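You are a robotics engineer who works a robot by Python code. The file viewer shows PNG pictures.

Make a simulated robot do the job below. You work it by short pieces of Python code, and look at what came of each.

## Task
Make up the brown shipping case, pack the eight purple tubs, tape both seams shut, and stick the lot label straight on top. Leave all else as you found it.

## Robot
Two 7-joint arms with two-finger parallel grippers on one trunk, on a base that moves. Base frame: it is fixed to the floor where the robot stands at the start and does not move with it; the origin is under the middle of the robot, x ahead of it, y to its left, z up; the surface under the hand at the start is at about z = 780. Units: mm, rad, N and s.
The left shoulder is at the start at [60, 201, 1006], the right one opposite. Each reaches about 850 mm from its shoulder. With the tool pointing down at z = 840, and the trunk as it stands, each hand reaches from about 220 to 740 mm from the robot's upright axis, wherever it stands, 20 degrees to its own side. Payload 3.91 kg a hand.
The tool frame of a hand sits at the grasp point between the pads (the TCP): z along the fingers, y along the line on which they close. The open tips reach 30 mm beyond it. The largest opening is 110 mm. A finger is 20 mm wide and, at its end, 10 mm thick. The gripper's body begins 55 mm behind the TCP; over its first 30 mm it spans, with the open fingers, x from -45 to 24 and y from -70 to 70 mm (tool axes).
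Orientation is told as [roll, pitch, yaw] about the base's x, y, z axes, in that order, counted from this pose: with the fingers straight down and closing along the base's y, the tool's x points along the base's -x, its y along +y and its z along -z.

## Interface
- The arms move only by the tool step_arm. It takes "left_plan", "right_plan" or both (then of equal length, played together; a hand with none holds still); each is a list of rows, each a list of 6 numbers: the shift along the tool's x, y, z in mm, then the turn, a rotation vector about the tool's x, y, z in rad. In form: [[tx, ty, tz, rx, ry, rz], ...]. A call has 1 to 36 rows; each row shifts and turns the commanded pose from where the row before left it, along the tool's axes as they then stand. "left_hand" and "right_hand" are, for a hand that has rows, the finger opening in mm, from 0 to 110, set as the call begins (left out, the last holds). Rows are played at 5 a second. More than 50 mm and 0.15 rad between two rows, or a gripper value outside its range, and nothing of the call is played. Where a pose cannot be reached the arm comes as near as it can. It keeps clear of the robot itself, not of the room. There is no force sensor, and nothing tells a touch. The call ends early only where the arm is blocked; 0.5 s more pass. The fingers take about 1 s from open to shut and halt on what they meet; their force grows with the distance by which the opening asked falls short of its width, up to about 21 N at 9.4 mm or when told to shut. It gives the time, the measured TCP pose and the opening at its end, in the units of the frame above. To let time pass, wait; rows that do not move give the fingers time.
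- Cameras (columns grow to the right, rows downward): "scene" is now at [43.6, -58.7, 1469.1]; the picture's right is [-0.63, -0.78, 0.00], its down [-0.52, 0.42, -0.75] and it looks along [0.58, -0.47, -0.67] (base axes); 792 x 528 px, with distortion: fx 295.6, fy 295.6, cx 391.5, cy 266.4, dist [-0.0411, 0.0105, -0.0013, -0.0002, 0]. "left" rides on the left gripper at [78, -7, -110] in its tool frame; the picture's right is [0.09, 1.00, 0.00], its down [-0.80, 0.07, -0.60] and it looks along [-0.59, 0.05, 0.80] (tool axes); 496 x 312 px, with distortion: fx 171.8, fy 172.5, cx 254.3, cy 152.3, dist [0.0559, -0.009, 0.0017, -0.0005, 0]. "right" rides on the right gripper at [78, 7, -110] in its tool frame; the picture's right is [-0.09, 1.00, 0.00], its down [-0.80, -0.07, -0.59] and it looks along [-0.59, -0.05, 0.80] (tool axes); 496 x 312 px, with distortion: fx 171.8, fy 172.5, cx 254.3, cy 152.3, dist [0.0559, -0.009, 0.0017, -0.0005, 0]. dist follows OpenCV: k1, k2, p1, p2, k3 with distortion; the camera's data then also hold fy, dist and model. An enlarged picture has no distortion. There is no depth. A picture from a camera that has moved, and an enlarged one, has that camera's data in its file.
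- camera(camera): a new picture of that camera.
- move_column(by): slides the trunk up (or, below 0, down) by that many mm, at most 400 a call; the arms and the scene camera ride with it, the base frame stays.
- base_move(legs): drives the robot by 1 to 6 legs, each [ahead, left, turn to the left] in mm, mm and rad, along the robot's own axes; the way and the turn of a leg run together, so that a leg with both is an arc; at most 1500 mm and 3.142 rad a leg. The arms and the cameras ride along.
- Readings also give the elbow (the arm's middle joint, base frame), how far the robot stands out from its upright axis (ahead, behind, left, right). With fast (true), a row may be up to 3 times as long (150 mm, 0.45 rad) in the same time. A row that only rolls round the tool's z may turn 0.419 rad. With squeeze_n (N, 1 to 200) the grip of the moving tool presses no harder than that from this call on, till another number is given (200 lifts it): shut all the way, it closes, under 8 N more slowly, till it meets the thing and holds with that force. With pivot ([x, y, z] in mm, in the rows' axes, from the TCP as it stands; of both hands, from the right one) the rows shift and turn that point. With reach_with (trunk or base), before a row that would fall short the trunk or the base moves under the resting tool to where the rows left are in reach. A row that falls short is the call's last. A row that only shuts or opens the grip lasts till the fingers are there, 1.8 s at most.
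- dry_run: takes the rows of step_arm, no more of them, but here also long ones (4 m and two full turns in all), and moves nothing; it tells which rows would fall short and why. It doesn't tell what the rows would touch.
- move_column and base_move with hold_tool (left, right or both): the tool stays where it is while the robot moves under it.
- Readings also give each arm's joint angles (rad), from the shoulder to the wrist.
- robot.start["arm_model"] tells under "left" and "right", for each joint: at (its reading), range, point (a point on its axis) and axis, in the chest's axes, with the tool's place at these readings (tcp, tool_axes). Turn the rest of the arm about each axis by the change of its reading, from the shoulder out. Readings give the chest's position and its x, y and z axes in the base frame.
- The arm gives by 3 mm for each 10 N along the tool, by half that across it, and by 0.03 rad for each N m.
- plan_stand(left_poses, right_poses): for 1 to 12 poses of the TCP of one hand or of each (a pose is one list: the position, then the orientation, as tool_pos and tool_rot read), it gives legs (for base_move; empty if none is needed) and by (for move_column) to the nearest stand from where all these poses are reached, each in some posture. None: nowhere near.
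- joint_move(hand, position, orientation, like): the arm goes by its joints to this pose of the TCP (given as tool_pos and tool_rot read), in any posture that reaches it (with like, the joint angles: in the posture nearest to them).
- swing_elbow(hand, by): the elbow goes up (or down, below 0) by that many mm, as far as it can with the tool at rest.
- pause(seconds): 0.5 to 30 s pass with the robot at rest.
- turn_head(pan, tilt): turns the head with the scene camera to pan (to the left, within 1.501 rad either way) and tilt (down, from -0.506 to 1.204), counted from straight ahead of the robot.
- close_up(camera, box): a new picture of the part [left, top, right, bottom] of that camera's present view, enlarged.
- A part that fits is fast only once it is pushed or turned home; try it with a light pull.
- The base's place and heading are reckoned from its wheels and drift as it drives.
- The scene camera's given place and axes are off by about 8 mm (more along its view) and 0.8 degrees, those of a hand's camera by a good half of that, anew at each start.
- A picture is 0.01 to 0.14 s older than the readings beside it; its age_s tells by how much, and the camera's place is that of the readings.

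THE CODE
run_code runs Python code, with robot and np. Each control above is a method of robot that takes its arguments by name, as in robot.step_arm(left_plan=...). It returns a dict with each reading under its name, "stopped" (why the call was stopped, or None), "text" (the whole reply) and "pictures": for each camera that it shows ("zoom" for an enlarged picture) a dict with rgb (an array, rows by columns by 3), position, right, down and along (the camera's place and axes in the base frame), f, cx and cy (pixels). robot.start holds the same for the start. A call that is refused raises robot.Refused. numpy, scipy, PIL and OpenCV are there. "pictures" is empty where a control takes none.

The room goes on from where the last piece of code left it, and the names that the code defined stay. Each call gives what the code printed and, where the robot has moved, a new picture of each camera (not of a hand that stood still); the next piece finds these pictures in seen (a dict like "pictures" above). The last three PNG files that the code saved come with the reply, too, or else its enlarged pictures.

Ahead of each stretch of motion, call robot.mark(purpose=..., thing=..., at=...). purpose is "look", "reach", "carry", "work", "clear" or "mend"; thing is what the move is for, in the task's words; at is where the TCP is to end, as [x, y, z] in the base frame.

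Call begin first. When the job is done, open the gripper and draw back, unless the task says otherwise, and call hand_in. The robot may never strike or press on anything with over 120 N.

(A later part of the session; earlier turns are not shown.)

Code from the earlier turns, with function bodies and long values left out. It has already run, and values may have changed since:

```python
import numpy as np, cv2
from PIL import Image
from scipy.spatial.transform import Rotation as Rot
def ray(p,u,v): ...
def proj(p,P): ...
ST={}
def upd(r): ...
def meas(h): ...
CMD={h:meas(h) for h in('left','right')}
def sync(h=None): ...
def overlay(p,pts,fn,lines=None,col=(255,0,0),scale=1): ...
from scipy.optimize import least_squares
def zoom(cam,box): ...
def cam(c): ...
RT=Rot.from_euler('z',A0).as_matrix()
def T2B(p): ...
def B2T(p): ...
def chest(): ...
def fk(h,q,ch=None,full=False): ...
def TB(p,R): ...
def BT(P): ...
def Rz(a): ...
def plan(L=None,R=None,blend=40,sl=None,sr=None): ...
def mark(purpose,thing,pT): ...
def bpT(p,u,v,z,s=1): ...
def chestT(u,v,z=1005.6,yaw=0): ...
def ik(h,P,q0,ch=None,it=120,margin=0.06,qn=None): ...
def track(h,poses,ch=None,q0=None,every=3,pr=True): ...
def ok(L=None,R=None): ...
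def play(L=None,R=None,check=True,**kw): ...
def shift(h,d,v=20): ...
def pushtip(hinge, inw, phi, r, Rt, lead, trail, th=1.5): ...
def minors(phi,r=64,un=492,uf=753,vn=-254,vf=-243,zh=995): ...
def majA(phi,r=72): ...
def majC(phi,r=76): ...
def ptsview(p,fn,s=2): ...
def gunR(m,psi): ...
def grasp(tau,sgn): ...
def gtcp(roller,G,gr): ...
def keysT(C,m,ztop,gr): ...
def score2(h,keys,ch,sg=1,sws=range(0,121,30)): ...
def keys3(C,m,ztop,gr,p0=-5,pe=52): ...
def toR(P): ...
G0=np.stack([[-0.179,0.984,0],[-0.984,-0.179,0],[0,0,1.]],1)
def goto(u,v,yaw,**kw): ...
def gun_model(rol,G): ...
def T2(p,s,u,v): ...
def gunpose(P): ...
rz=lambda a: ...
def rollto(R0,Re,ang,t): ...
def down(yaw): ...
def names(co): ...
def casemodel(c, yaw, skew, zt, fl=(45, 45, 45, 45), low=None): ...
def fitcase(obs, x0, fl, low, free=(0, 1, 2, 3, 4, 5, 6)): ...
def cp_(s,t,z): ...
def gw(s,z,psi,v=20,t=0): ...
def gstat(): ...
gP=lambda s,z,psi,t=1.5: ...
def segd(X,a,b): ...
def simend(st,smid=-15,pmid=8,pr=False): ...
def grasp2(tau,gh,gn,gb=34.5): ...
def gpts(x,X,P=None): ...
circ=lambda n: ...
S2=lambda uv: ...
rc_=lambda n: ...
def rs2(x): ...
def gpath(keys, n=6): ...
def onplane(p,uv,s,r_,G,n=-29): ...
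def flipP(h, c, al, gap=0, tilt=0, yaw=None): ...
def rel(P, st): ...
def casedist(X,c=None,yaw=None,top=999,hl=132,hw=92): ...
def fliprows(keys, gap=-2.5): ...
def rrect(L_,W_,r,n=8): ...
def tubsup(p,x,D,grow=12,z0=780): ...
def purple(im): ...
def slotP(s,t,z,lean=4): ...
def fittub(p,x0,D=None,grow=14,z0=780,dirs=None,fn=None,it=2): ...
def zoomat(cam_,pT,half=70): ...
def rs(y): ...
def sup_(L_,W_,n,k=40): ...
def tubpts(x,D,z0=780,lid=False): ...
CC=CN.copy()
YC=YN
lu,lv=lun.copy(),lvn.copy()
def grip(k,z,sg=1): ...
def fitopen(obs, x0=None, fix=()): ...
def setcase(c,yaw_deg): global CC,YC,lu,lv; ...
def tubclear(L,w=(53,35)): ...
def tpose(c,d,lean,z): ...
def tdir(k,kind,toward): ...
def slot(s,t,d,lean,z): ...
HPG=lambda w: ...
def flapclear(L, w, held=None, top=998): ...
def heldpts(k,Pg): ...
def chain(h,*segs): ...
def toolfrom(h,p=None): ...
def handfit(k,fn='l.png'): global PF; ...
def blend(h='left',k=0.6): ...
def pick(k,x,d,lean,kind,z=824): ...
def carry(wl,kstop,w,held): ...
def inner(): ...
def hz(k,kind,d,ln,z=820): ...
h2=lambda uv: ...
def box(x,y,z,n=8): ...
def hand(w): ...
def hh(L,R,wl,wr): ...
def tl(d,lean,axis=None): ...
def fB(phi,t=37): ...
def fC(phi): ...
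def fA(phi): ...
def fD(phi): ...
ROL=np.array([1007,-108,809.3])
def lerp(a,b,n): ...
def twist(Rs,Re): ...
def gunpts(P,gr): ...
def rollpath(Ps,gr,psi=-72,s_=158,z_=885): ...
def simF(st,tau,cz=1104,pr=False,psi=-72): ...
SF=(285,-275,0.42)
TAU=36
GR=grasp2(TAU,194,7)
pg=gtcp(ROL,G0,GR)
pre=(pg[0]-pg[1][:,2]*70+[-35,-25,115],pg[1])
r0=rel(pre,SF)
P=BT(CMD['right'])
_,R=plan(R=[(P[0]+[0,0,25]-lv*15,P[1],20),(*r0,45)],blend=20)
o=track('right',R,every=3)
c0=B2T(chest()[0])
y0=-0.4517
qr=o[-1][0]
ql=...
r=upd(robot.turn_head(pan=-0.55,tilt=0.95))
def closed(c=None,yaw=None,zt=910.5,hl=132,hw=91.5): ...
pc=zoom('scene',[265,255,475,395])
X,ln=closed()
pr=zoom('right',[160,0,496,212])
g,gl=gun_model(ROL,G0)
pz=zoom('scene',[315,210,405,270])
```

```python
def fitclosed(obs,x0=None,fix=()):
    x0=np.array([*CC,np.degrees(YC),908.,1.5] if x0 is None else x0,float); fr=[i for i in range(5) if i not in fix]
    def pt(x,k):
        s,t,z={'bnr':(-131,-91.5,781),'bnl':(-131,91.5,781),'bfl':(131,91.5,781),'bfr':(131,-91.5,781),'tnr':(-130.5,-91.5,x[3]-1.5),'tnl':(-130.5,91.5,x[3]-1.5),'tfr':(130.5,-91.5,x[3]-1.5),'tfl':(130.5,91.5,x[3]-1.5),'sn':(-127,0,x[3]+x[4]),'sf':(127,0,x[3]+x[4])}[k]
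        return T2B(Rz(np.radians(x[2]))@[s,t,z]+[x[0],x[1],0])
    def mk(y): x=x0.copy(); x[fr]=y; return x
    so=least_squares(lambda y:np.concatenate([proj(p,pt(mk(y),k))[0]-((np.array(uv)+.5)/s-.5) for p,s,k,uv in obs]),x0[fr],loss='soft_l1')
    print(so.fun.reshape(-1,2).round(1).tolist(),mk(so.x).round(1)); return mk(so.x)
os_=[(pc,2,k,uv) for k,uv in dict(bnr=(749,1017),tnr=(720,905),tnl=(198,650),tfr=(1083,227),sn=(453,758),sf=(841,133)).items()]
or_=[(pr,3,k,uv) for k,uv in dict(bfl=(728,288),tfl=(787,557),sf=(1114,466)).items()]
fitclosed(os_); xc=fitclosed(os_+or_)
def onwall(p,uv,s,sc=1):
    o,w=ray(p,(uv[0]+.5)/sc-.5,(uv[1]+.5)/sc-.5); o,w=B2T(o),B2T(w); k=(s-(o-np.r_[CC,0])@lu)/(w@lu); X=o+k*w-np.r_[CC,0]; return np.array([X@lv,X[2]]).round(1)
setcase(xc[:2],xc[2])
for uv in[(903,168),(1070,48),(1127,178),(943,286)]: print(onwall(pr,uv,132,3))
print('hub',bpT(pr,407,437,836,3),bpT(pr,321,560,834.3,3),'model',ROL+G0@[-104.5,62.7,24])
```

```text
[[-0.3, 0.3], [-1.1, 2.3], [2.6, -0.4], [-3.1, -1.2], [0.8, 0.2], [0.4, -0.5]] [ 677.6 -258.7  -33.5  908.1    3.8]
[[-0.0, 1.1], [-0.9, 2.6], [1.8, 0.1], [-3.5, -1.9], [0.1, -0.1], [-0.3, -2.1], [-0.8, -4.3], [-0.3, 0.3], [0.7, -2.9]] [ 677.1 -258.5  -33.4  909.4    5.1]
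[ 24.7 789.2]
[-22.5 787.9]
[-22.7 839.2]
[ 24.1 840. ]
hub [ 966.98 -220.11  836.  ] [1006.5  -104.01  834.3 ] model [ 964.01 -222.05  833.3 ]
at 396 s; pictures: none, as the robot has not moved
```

```python
ROL=np.array([1009.3,-105,809.3]); pg=gtcp(ROL,G0,GR)
_,R=plan(R=[(pg[0]-pg[1][:,2]*80+[0,0,12],pg[1],35),(pg[0]-pg[1][:,2]*48+[0,0,2],pg[1],20)])
mark('reach','tape gun',pg[0]); play(None,R)
pr=zoom('right',[130,0,370,170]); g,gl=gun_model(ROL,G0); overlay(pr,g,'r.png',gl,scale=2)
PR=toolfrom('right',pr); print(((T2B(pg[0])-PR[0])@PR[1]).round(1))
```

```text
right T [1013.9 -330.1  856.4] z [-0.11  0.58 -0.81] x [ 0.15 -0.79 -0.59] w 56.0 | err [-1.2 -0.3 -0.7] [0.002, 0.001, 0.004] 
   q [0.372, 1.279, -0.302, 0.585, 0.606, 1.335, -1.988] elb [ 751. -444. 1156.]
t 397.8 stopped None chest [ 284.25 -272.66 1104.4 ]
[-0.2  0.  48.4]
at 398 s; pictures: scene, right, r.png
```

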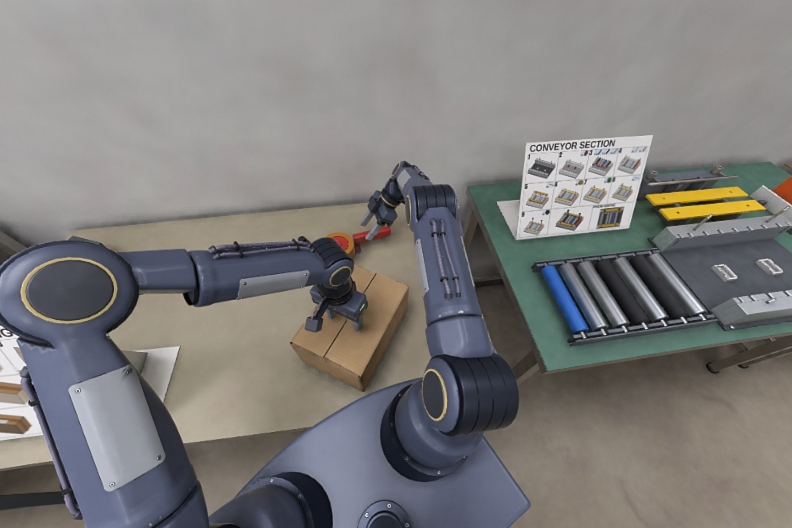

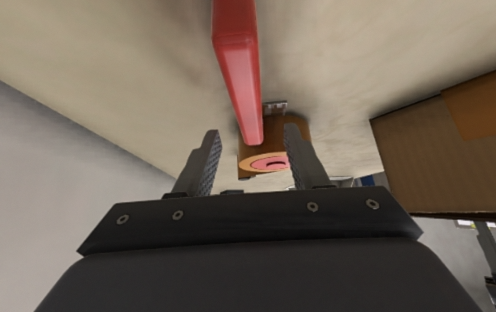

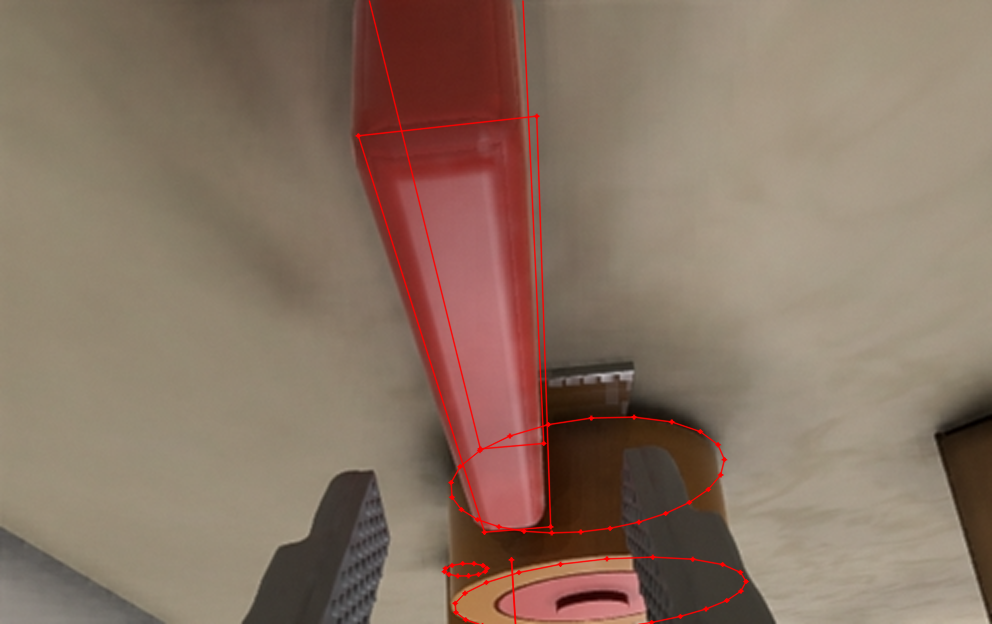

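```python
_,R=plan(R=[(pg[0]-pg[1][:,2]*12+[0,0,0.5],pg[1],15),(*pg,7)],blend=5)
play(None,R,quiet=True); play(None,[CMD['right']],rw=0); gstat()
wr=rollpath(pg,GR,-72,160,884); _,R=plan(R=wr,blend=30); print(len(R)); o=track('right',R,every=4)
print([(int(gunpts(BT(p),GR)[:,2].min()),int(casedist(gunpts(BT(p),GR),top=913))) for p in R]); ok(None,R)
```

```text
right T [1007.3 -301.9  815.1] z [-0.11  0.58 -0.81] x [ 0.15 -0.79 -0.59] w 21.8 | err [-2.8  0.1 -1.2] [0.004, 0.002, 0.002] 
   q [0.356, 1.356, -0.281, 0.581, 0.609, 1.255, -1.988] elb [ 751. -432. 1131.]
t 401.0 stopped None chest [ 283.54 -272.34 1102.9 ]
roller s,t,z [190.2 309.4 809. ] cmd [193.  311.  809.3] w 21.8
38
0 [ 0.35  1.34 -0.29  0.58  0.61  1.27 -1.97] elb [ 754. -430. 1138.] wr [1030. -421.  994.] 
4 [ 0.28  1.12 -0.31  0.76  0.61  1.32 -1.87] elb [ 737. -436. 1213.] wr [1021. -428. 1084.] 
8 [ 0.28  1.   -0.35  0.85  0.71  1.39 -1.36] elb [ 722. -448. 1248.] wr [1009. -458. 1124.] 
12 [ 0.3   0.94 -0.4   0.88  0.82  1.49 -0.86] elb [ 714. -460. 1263.] wr [1002. -491. 1145.] 
16 [ 0.32  0.88 -0.44  0.93  0.92  1.55 -0.36] elb [ 704. -472. 1278.] wr [ 988. -524. 1160.] 
20 [ 0.38  0.89 -0.48  0.9   1.01  1.66  0.15] elb [ 707. -486. 1270.] wr [ 986. -562. 1153.] 
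24 [ 0.44  0.9  -0.5   0.9   1.11  1.73  0.65] elb [ 708. -500. 1263.] wr [ 977. -599. 1140.] 
28 [ 0.51  0.98 -0.51  0.85  1.2   1.8   1.16] elb [ 719. -513. 1233.] wr [ 978. -625. 1099.] 
32 [ 0.59  1.09 -0.5   0.79  1.28  1.84  1.63] elb [ 729. -526. 1193.] wr [ 976. -645. 1043.] 
36 [ 0.68  1.26 -0.47  0.64  1.36  1.87  2.1 ] elb [ 737. -539. 1129.] wr [ 976. -658.  967.] 
37 [ 0.71  1.31 -0.46  0.59  1.38  1.87  2.22] elb [ 737. -543. 1112.] wr [ 974. -661.  948.] 
[(796, 78), (808, 76), (835, 73), (863, 70), (887, 71), (899, 76), (909, 85), (918, 97), (926, 112), (930, 126), (928, 138), (925, 149), (921, 159), (916, 167), (910, 174), (905, 180), (900, 184), (891, 186), (881, 185), (871, 185), (863, 183), (856, 181), (851, 179), (845, 176), (840, 163), (833, 147), (829, 130), (827, 113), (829, 97), (833, 81), (839, 67), (843, 54), (844, 43), (833, 34), (824, 26), (815, 20), (809, 17), (802, 16)]
at 401 s; pictures: scene, right
```

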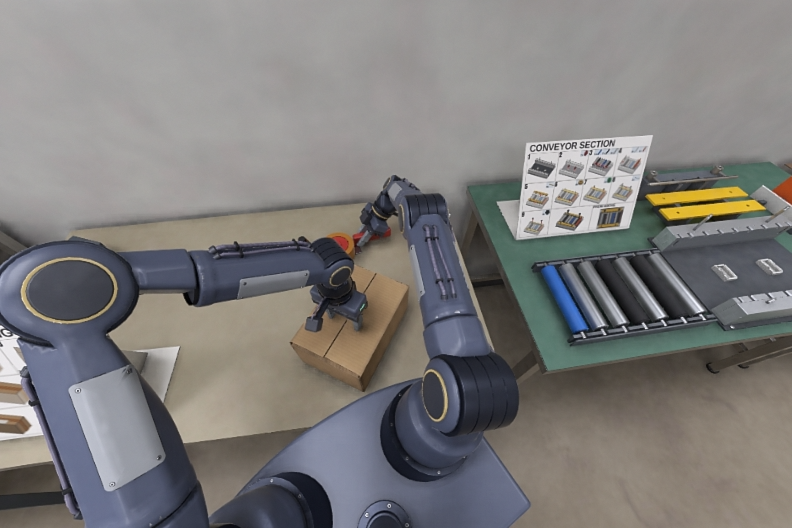

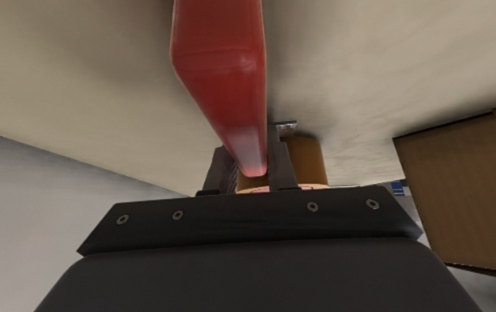

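```python
HR0=zoom('right',[130,0,370,200]); Rall=R
mark('carry','tape gun',wr[-1][0]); play(None,Rall[:34]); gstat()
pr=zoom('right',[130,0,370,200]); g,gl=gun_model(*gunpose(meas('right'))); X,ln=closed(zt=909.5)
Image.fromarray(np.hstack([HR0['rgb'],pr['rgb']])).save('r.png')
pz=zoom('scene',[340,190,490,290]); overlay(pz,np.vstack([X,g]),'g.png',ln+[(a+10,b+10) for a,b in gl],scale=2)
```

```text
right T [ 963.2 -452.9  971.5] z [-0.05  0.96 -0.27] x [0.72 0.22 0.65] w 21.8 | err [-3.7 -2.   1. ] [-0.006, -0.004, 0.002] 
   q [0.607, 1.11, -0.494, 0.791, 1.288, 1.845, 1.721] elb [ 728. -530. 1182.]
t 408.3 stopped None chest [ 283.27 -274.38 1103.5 ]
roller s,t,z [180.6  -8.6 864.1] cmd [181.9  -4.3 864.1] w 21.8
at 408 s; pictures: scene, right, r.png, g.png
```

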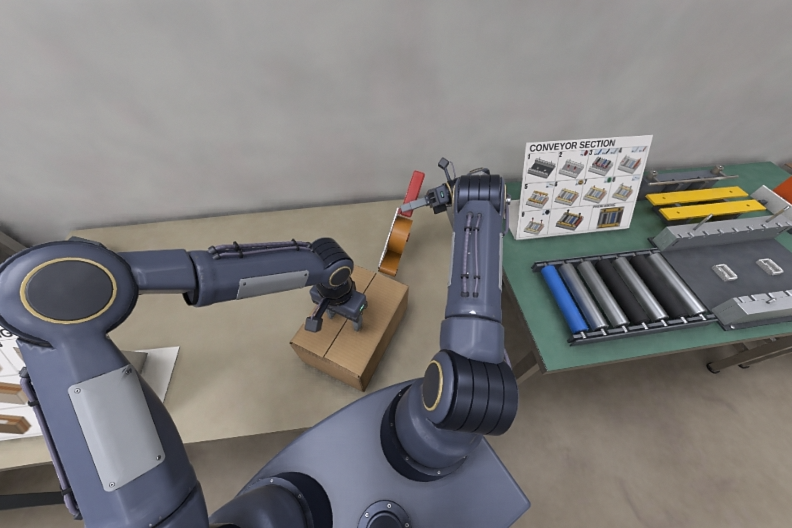

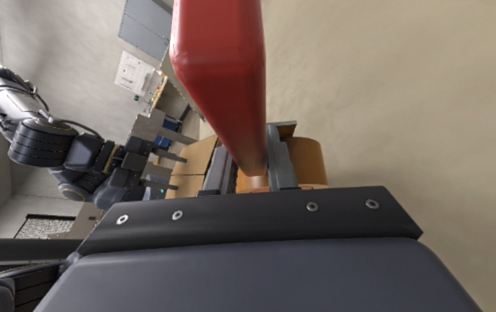

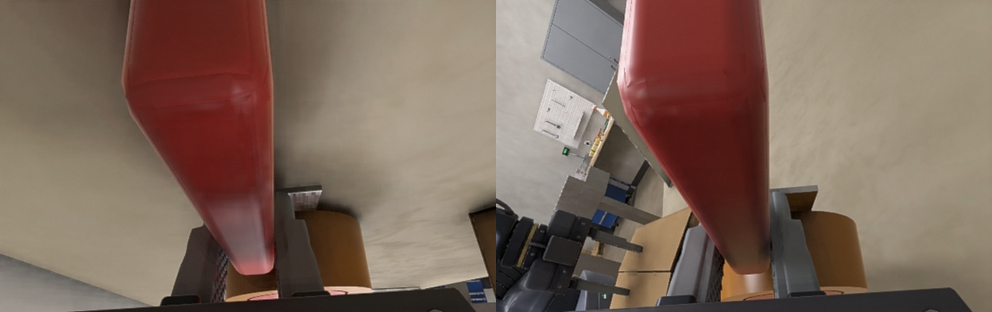

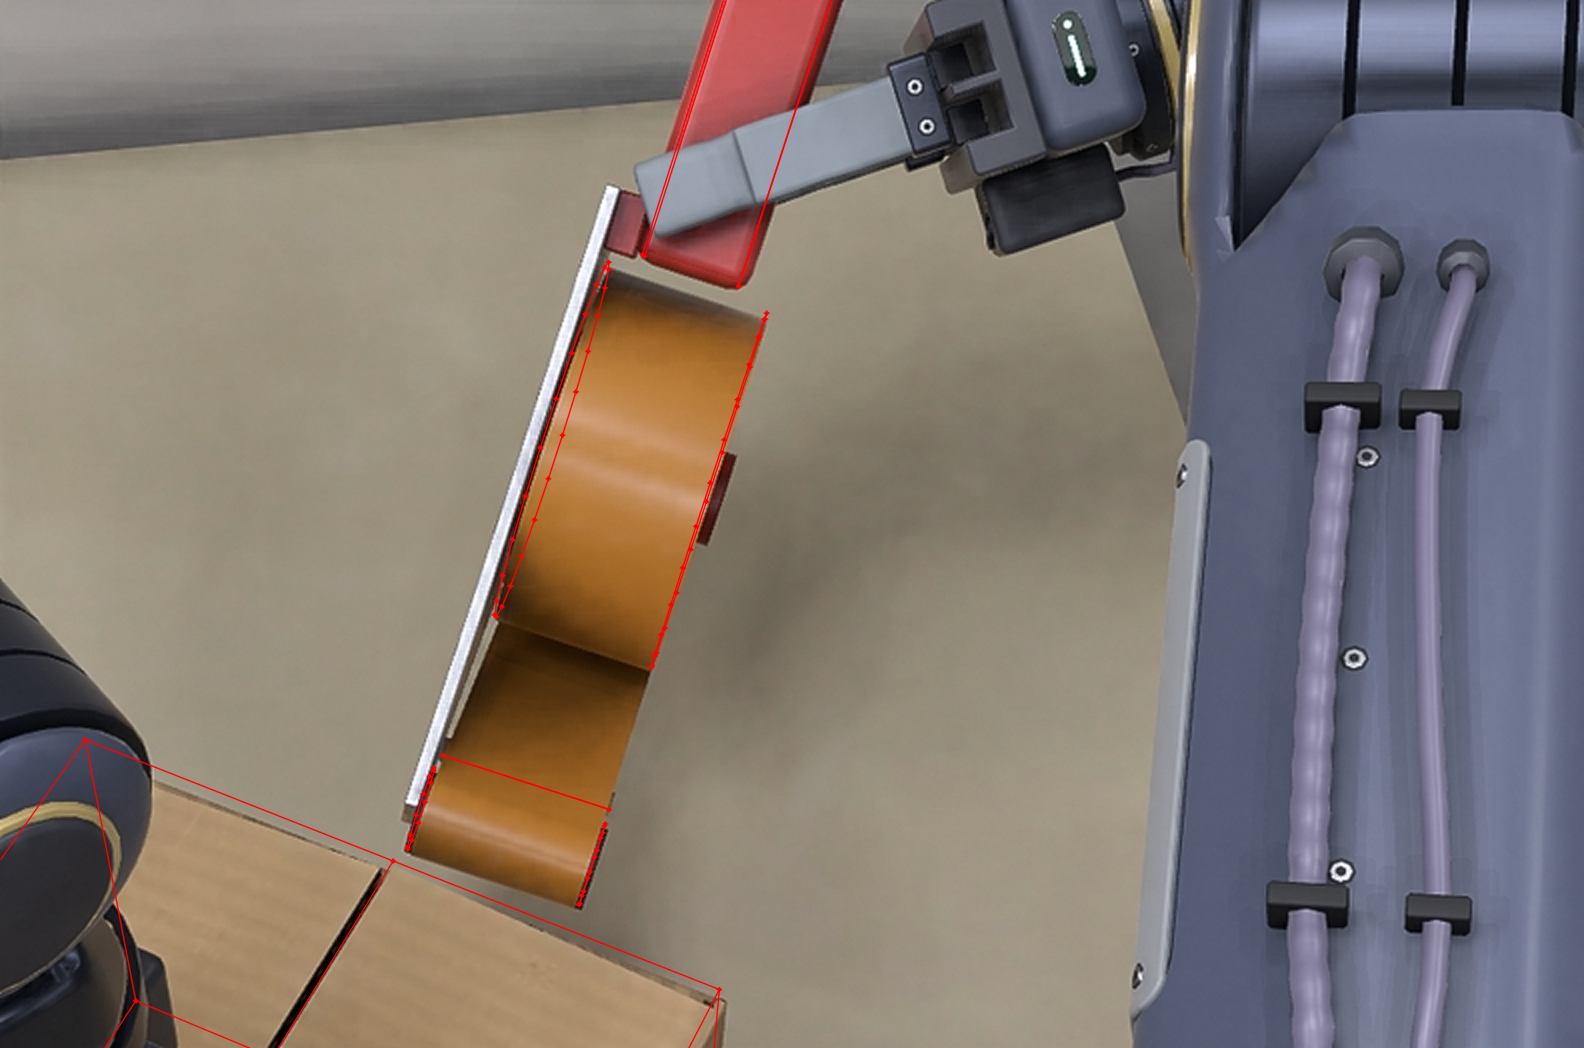

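```python
setcase(CC+(lv*1.2-lu*0.5)[:2],np.degrees(YC))
R=gpath([(163,866,-66,38,3),(151,864.5,-70,18,4),(146,864.5,-70,4,4)],n=3); Lp=TB(*shift('left',[0,0,-2.5])[:2]); track('right',R,every=3)
mark('work','tape on the top seam',BT(R[-1])[0]); play([Lp]*len(R),R); gstat()
pl0=cam('left'); pr=zoom('right',[120,90,300,210]); Image.fromarray(pr['rgb']).resize((992,624),Image.BICUBIC).save('r.png')
```

```text
0 [ 0.6   1.11 -0.51  0.82  1.3   1.79  1.8 ] elb [ 731. -529. 1188.] wr [ 967. -650. 1024.] 
3 [ 0.65  1.23 -0.49  0.71  1.34  1.8   2.07] elb [ 737. -535. 1143.] wr [ 970. -654.  972.] 
6 [ 0.66  1.28 -0.47  0.72  1.36  1.82  2.11] elb [ 739. -535. 1126.] wr [ 963. -648.  940.] 
left T [ 651.8 -239.6  942.1] z [ 0.  0. -1.] x [-0.83  0.56  0.  ] w 60.1 | err [-0.4  0.9 -0.2] [-0.0, -0.0, 0.0] 
   q [-0.456, 1.014, 0.524, 1.684, -0.84, 1.007, 0.445] elb [ 514.  -16. 1313.]
right T [ 958.1 -448.7  899.5] z [-0.02  0.98 -0.21] x [0.96 0.08 0.27] w 21.8 | err [-1.5 -1.8  1.1] [-0.006, 0.002, 0.002] 
   q [0.66, 1.271, -0.492, 0.738, 1.363, 1.826, 2.1] elb [ 738. -534. 1130.]
t 410.0 stopped None chest [ 283.02 -274.24 1103.2 ]
roller s,t,z [145.8   1.  865.2] cmd [146.    4.  864.5] w 21.8
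at 410 s; pictures: scene, right, r.png
```

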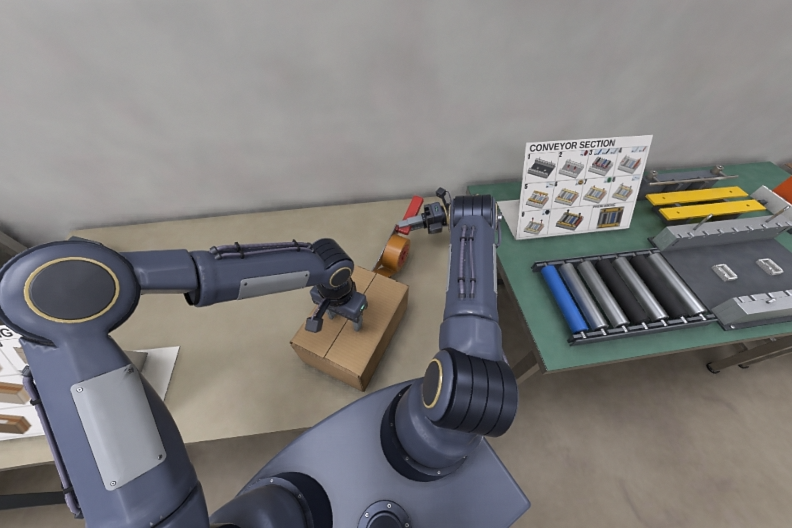

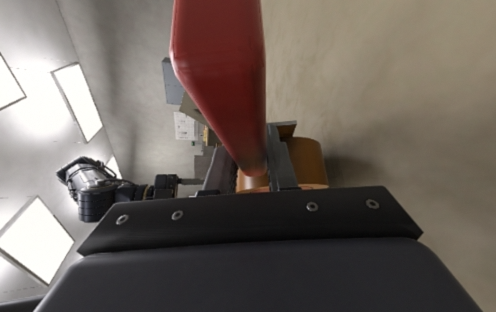

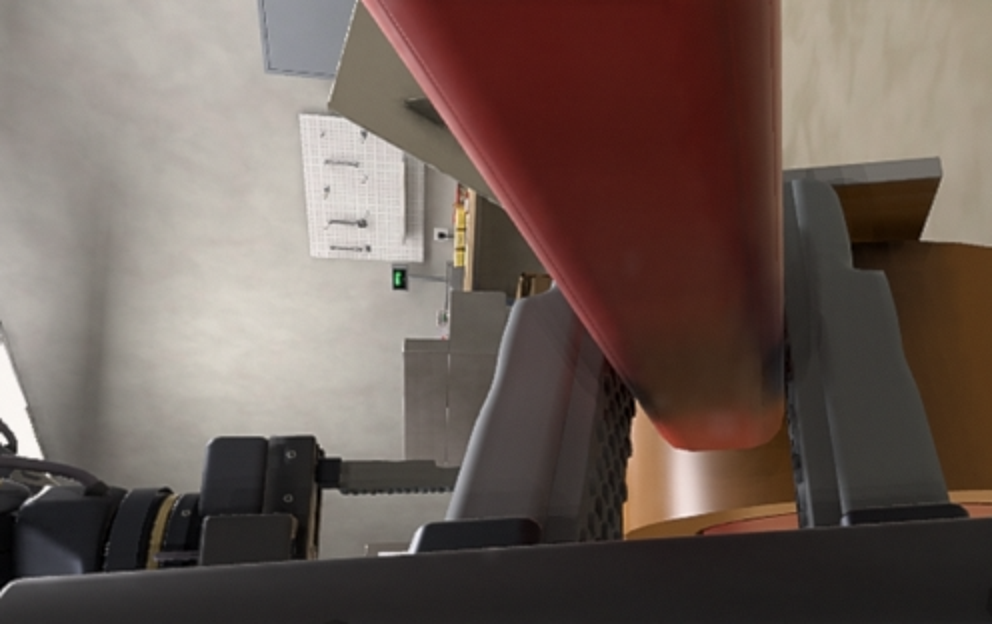

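```python
pz0=zoom('scene',[340,240,430,300])
R=gpath([(139.5,864.5,-70,2.5,4)],n=2); play(None,R+R[-1:]); gstat()
pz=zoom('scene',[340,240,430,300]); Image.fromarray(np.vstack([pz0['rgb'],pz['rgb']])).save('s.png')
pl1=cam('left'); Image.fromarray(np.hstack([pl0['rgb'],pl1['rgb']])).save('l.png')
```

```text
right T [ 957.3 -450.8  897.3] z [-0.01  0.98 -0.21] x [0.96 0.07 0.28] w 21.8 | err [ 3.1 -7.5 -1.1] [-0.012, -0.01, -0.009] 
   q [0.653, 1.251, -0.496, 0.778, 1.36, 1.812, 2.066] elb [ 738. -532. 1135.]
t 411.0 stopped None chest [ 284.43 -273.34 1102.7 ]
roller s,t,z [146.8   1.  860.5] cmd [139.5   4.  864.5] w 21.8
at 411 s; pictures: scene, s.png, l.png
```

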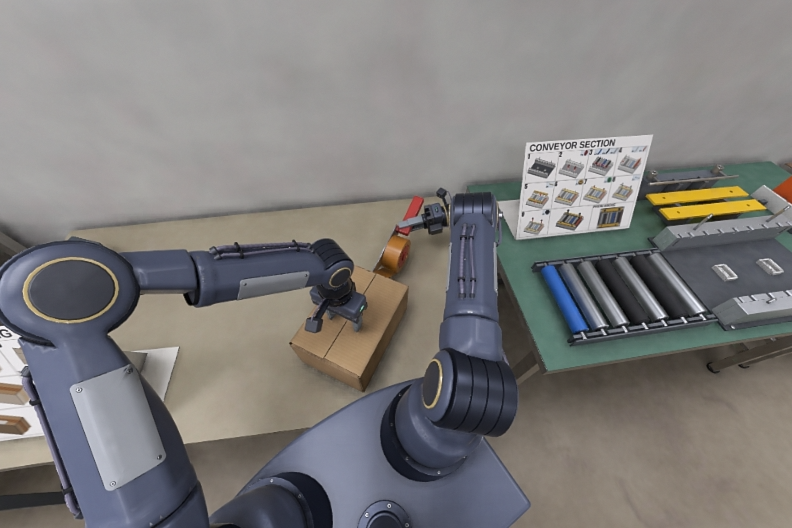

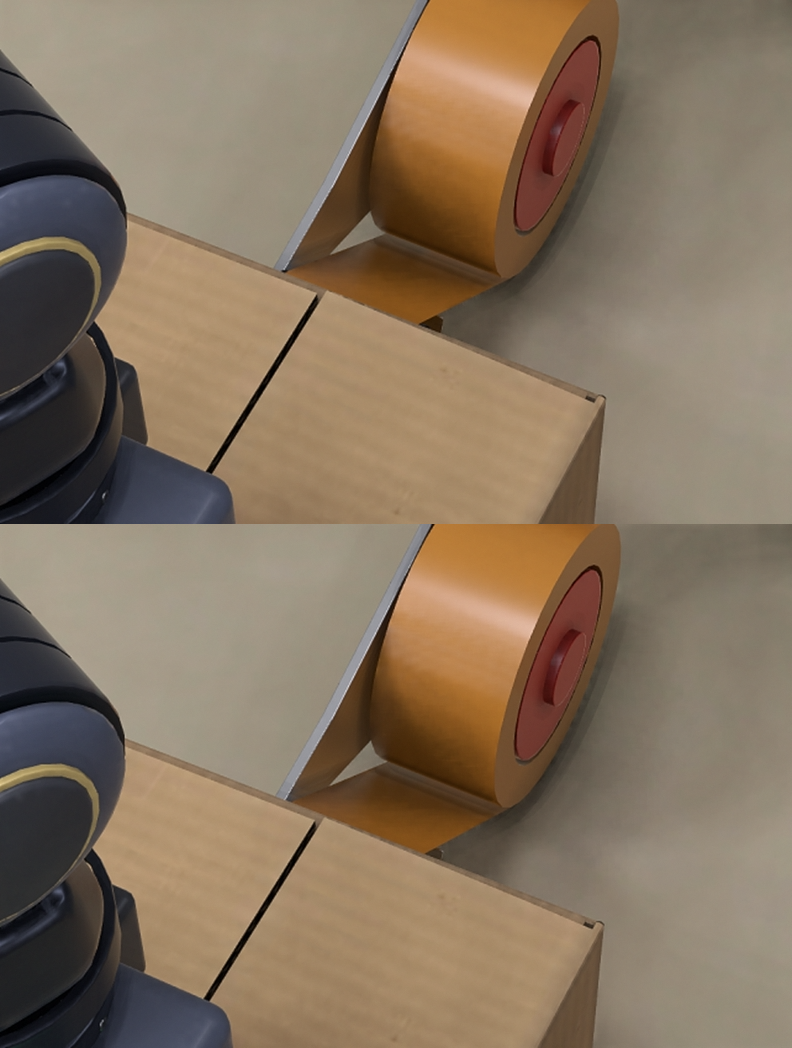

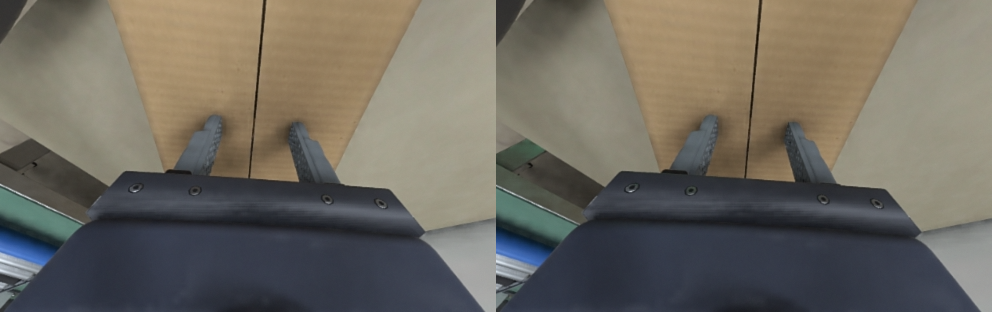

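```python
R=gpath([(140,880,-71,6,4),(140,901,-70,7,4),(139.3,910,-62,22,3.5),(136.5,916,-49,30,3),(132.5,918.5,-36,30,2.5),(126,919.3,-24,28,2),(112,919.3,-14,22,2),(92,919.3,-8,16,2)],n=3); print(len(R)); o=track('right',R,every=4); print(hh([CMD['left']],R,60,22)[::3])
mark('work','tape on the top seam',BT(R[-1])[0]); play(None,R); gstat()
pz=zoom('scene',[320,215,440,315]); Image.fromarray(pz['rgb']).resize((1584,1048),Image.BICUBIC).save('s.png')
```

```text
20
0 [ 0.64  1.25 -0.49  0.78  1.36  1.82  2.09] elb [ 740. -531. 1137.] wr [ 958. -645.  945.] 
4 [ 0.62  1.18 -0.5   0.84  1.36  1.83  2.1 ] elb [ 738. -529. 1160.] wr [ 958. -644.  972.] 
8 [ 0.46  0.91 -0.58  1.14  1.27  1.7   1.86] elb [ 711. -506. 1256.] wr [ 929. -626. 1068.] 
12 [ 0.21  0.58 -0.68  1.52  1.17  1.41  1.57] elb [ 637. -483. 1355.] wr [ 861. -583. 1162.] 
16 [-0.07  0.26 -0.73  1.86  1.06  1.02  1.4 ] elb [ 540. -497. 1412.] wr [ 778. -528. 1212.] 
19 [-0.22  0.07 -0.7   2.06  0.99  0.75  1.38] elb [ 484. -527. 1421.] wr [ 725. -493. 1226.] 
[300, 295, 283, 257, 219, 165, 112]
right T [ 803.8 -349.7 1111.8] z [ 0.4   0.72 -0.57] x [0.39 0.43 0.81] w 27.1 | err [ 1.3 -4.1  5.2] [-0.003, -0.033, -0.006] 
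   q [-0.185, 0.051, -0.667, 2.065, 1.0, 0.733, 1.34] elb [ 479. -533. 1419.]
t 415.5 stopped None chest [ 282.72 -272.77 1104.9 ]
roller s,t,z [100.9   2.7 922.9] cmd [ 92.    2.  919.3] w 27.1
at 415 s; pictures: scene, right, s.png
```

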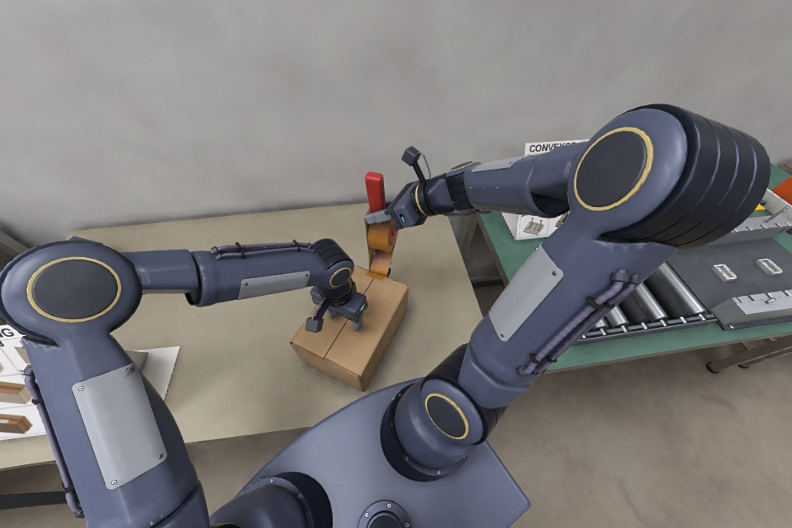

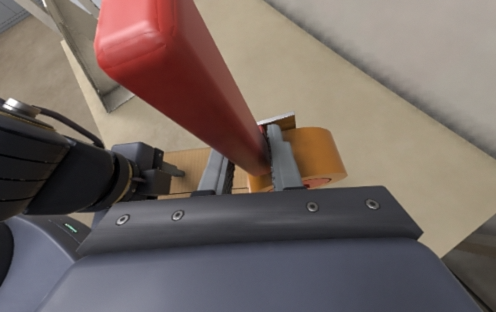

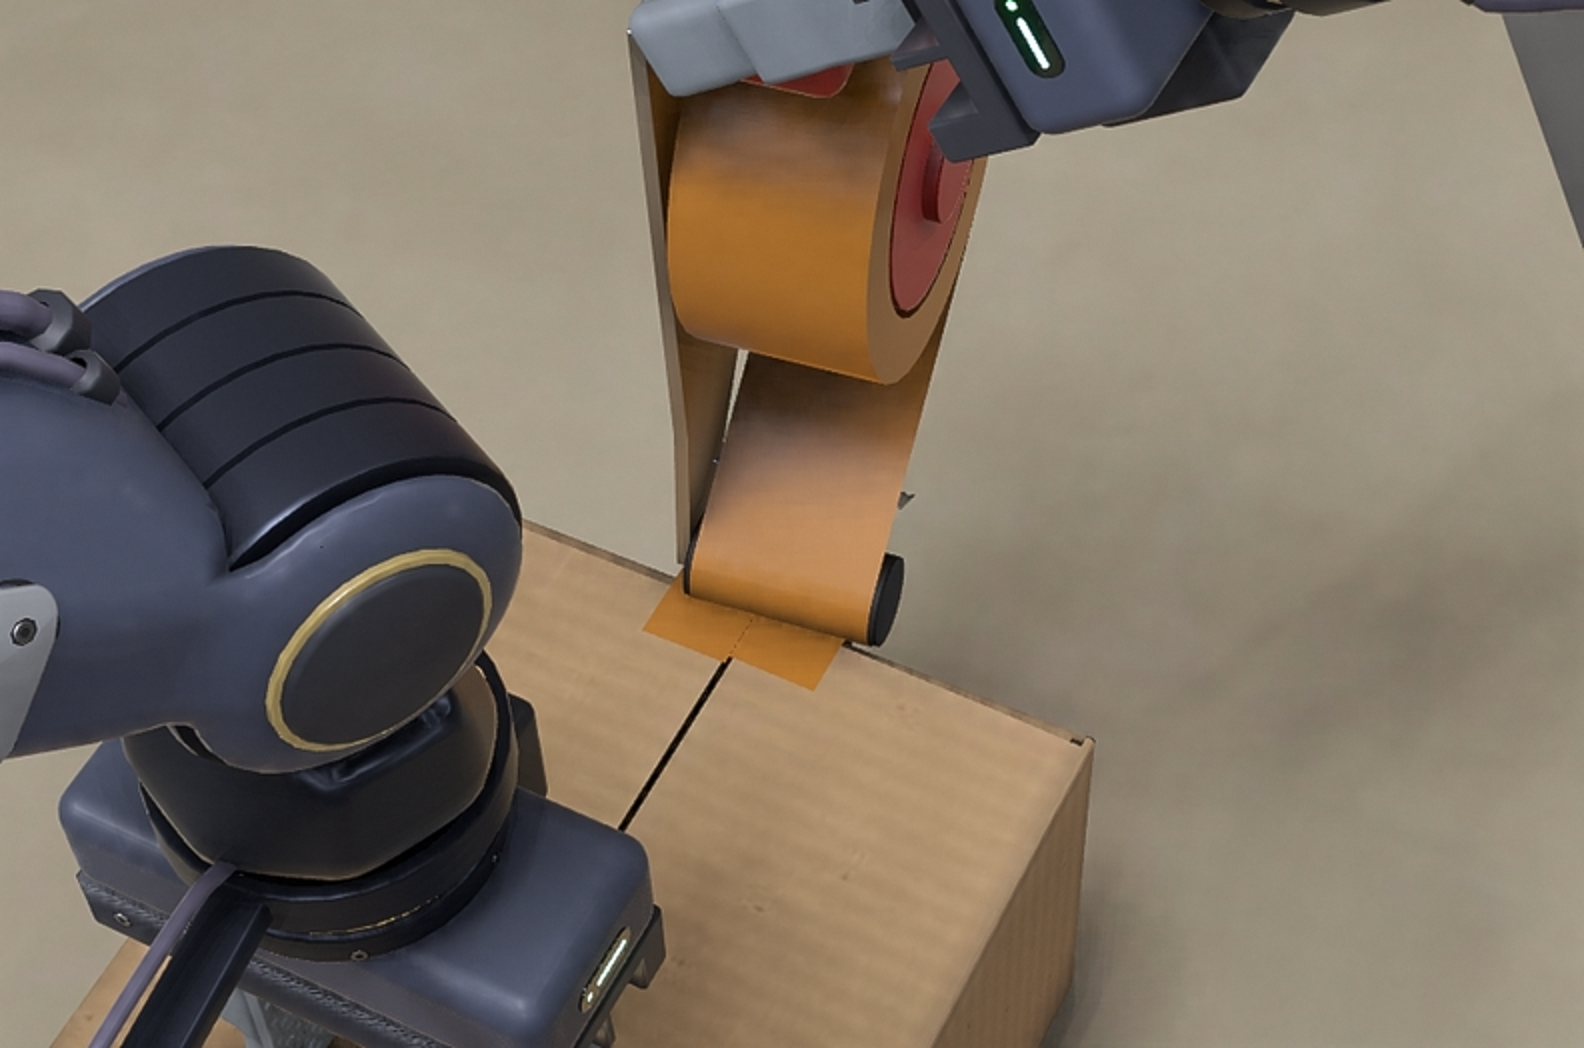

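```python
g,gl=gun_model(*gunpose(meas('right'))); overlay(pz,g,'g0.png',gl,scale=1)
for uv in[(888,600)]: 
    o,w=ray(pz,(uv[0]+.5)/2-.5,(uv[1]+.5)/2-.5); o,w=B2T(o),B2T(w); k=(-25-(o-np.r_[CC,0])@lv)/(w@lv); X=o+k*w-np.r_[CC,0]; print('roller end if t=-25',X@lu,X[2])
R=gpath([(112,921,-8,8,2),(131,923,-8,7,2)],n=2)
mark('mend','tape gun',BT(R[-1])[0]); play(None,R); gstat()
pz=zoom('scene',[320,165,470,300]); g,gl=gun_model(*gunpose(meas('right'))); overlay(pz,g,'g.png',gl,scale=2)
pr=zoom('right',[130,0,370,200]); Image.fromarray(np.hstack([HR0['rgb'],pr['rgb']])).save('r.png')
```

```text
roller end if t=-25 158.85971836053446 889.9602872725209
right T [ 833.8 -369.  1110.9] z [ 0.37  0.72 -0.58] x [0.42 0.43 0.8 ] w 22.3 | err [-1.3 -1.8  0.6] [0.003, 0.008, 0.0] 
   q [-0.119, 0.154, -0.698, 1.927, 0.998, 0.88, 1.37] elb [ 506. -510. 1420.]
t 417.1 stopped None chest [ 283.01 -272.69 1104.9 ]
roller s,t,z [129.4  -0.5 924.1] cmd [131.   2. 923.] w 22.3
at 417 s; pictures: scene, right, g0.png, g.png, r.png
```

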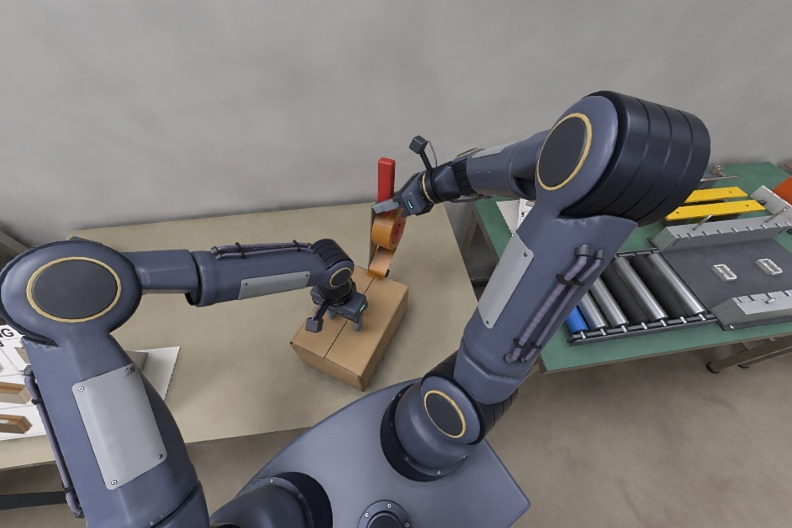

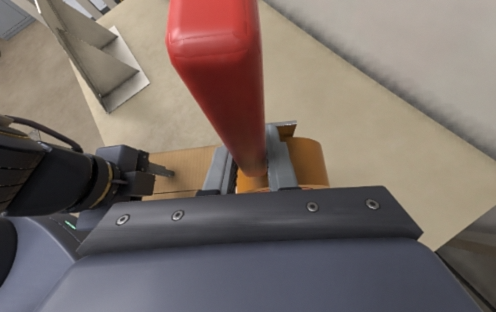

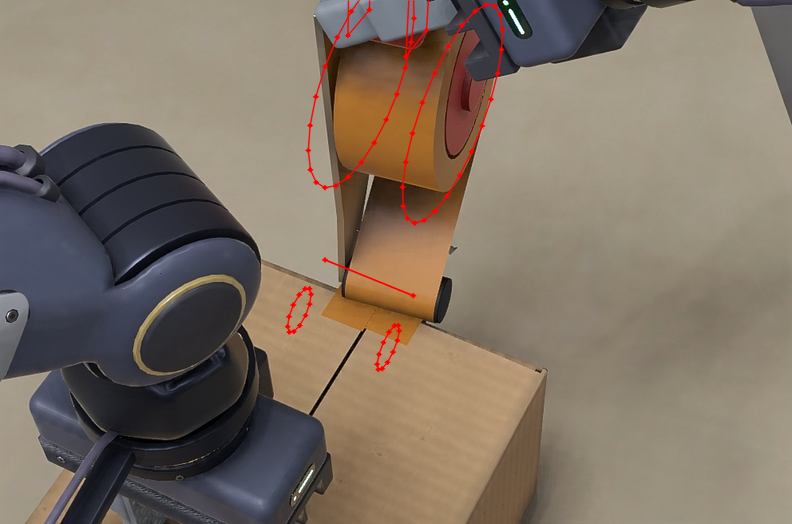

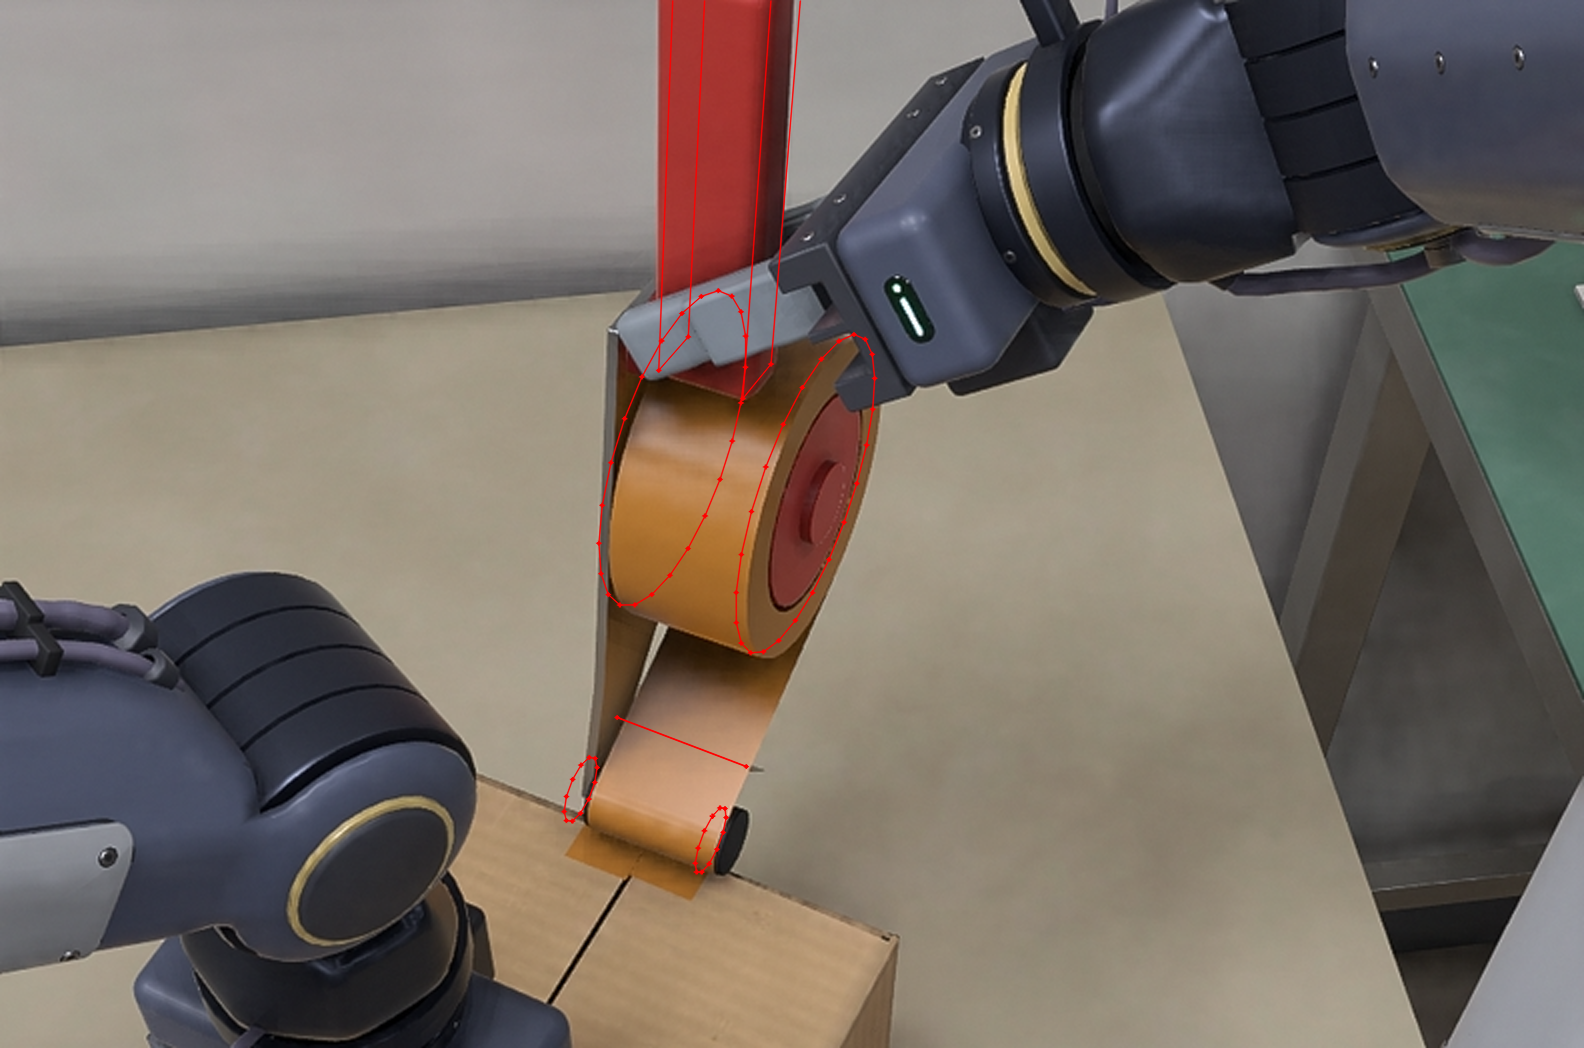

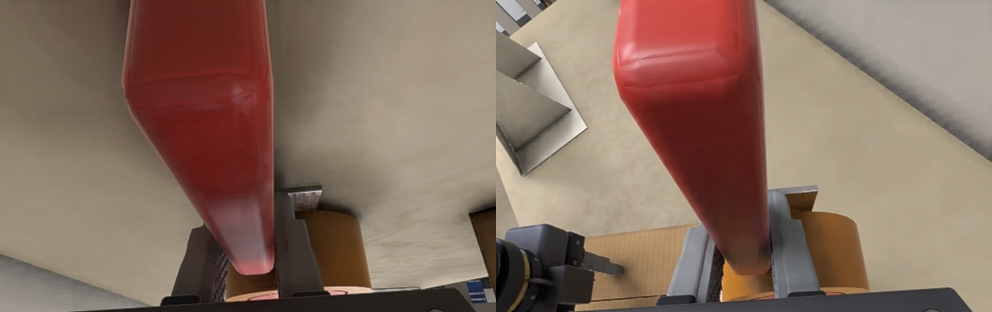

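```python
PR=toolfrom('right'); PT=BT(PR)
def gp2(x):
    gr=grasp2(x[0],x[1],x[2]); G=PT[1]@gr[1].T; G2=G@Rot.from_rotvec([0,0,np.radians(x[3])]).as_matrix(); return PT[0]-G2@gr[0],G2
ob=[((0,0,25),(733,841)),((-104.5,62.7,24),(814,503)),((-163,26.6,14),(743,398)),((-11.9,26.6,25),(764,770))]
def rs(x):
    r_,G=gp2(x); return np.r_[np.concatenate([proj(pz,T2B(r_+G@a))[0]-((np.array(uv)+.5)/2-.5) for a,uv in ob]),(x[1]-194)*0.7,(x[2]-7)*1.0,x[3]*1.5]
so=least_squares(rs,[36,194,7,0]); print(so.x,so.fun.round(1)); r_,G=gp2(so.x); print((r_-np.r_[CC,0])@Rz(YC))
g,gl=gun_model(r_,G); X,ln=closed(zt=909.5); overlay(pz,np.vstack([X,g]),'g.png',ln+[(a+10,b+10) for a,b in gl],scale=2)
```

```text
[ 33.76 195.16   8.22   0.44] [-1.2  1.8  1.  -2.7  0.7  0.6  0.2  0.2  0.8  1.2  0.7]
[130.96  -7.36 922.11]
at 417 s; pictures: g.png
```

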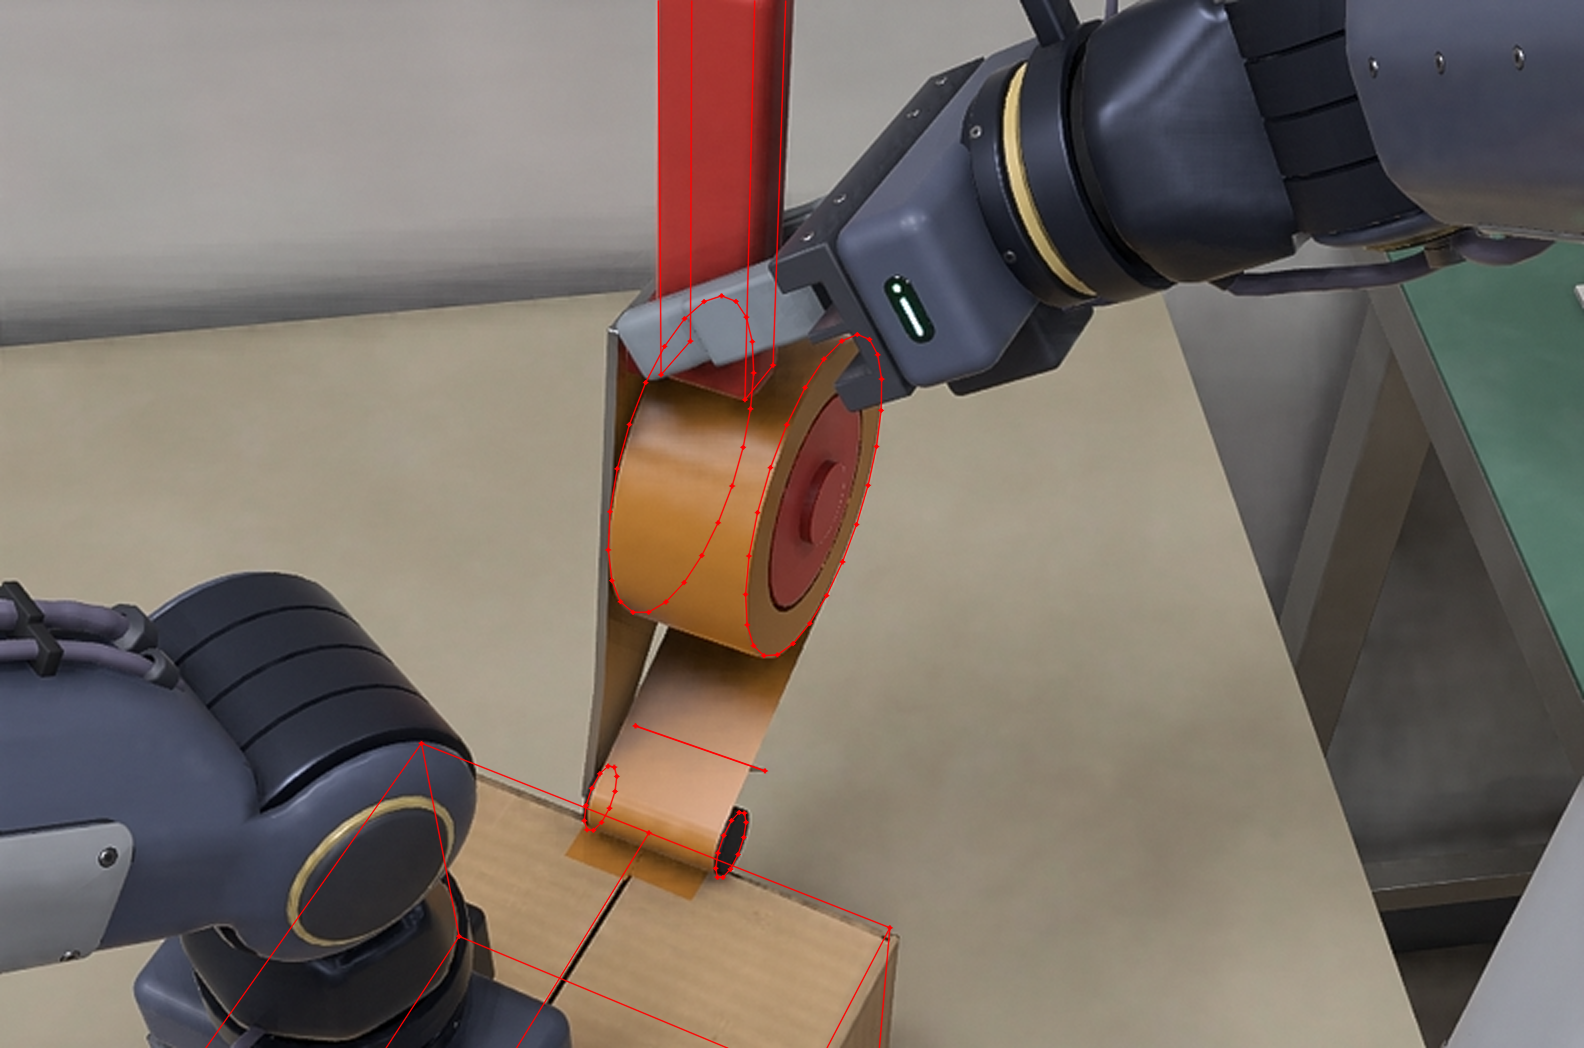

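```python
GR=grasp2(33.8,194.7,8); setcase(CC-(lu*1.5)[:2],np.degrees(YC)); gstat()
R=gpath([(131,926,-8,4,-1),(120,925.5,-8,7,2),(117,920,-8,4,2),(88,919.8,-5,9,2)],n=2)
mark('work','tape on the top seam',BT(R[-1])[0]); play(None,R); gstat()
pz=zoom('scene',[320,215,440,315]); g,gl=gun_model(*gunpose(meas('right'))); overlay(pz,g[:24],'g.png',gl[:24],scale=2)
```

```text
roller s,t,z [130.8  -7.  923.3] cmd [132.4  -4.5 922.1] w 22.3
right T [ 787.5 -341.3 1113.8] z [ 0.41  0.73 -0.55] x [0.37 0.42 0.83] w 22.1 | err [-1.6 -3.2  3. ] [0.011, 0.009, 0.005] 
   q [-0.185, 0.003, -0.63, 2.133, 1.033, 0.689, 1.297] elb [ 466. -541. 1419.]
t 419.9 stopped None chest [ 282.28 -272.68 1104.9 ]
roller s,t,z [ 85.8  -0.9 923.6] cmd [ 88.    2.  919.8] w 22.1
at 420 s; pictures: scene, right, g.png
```

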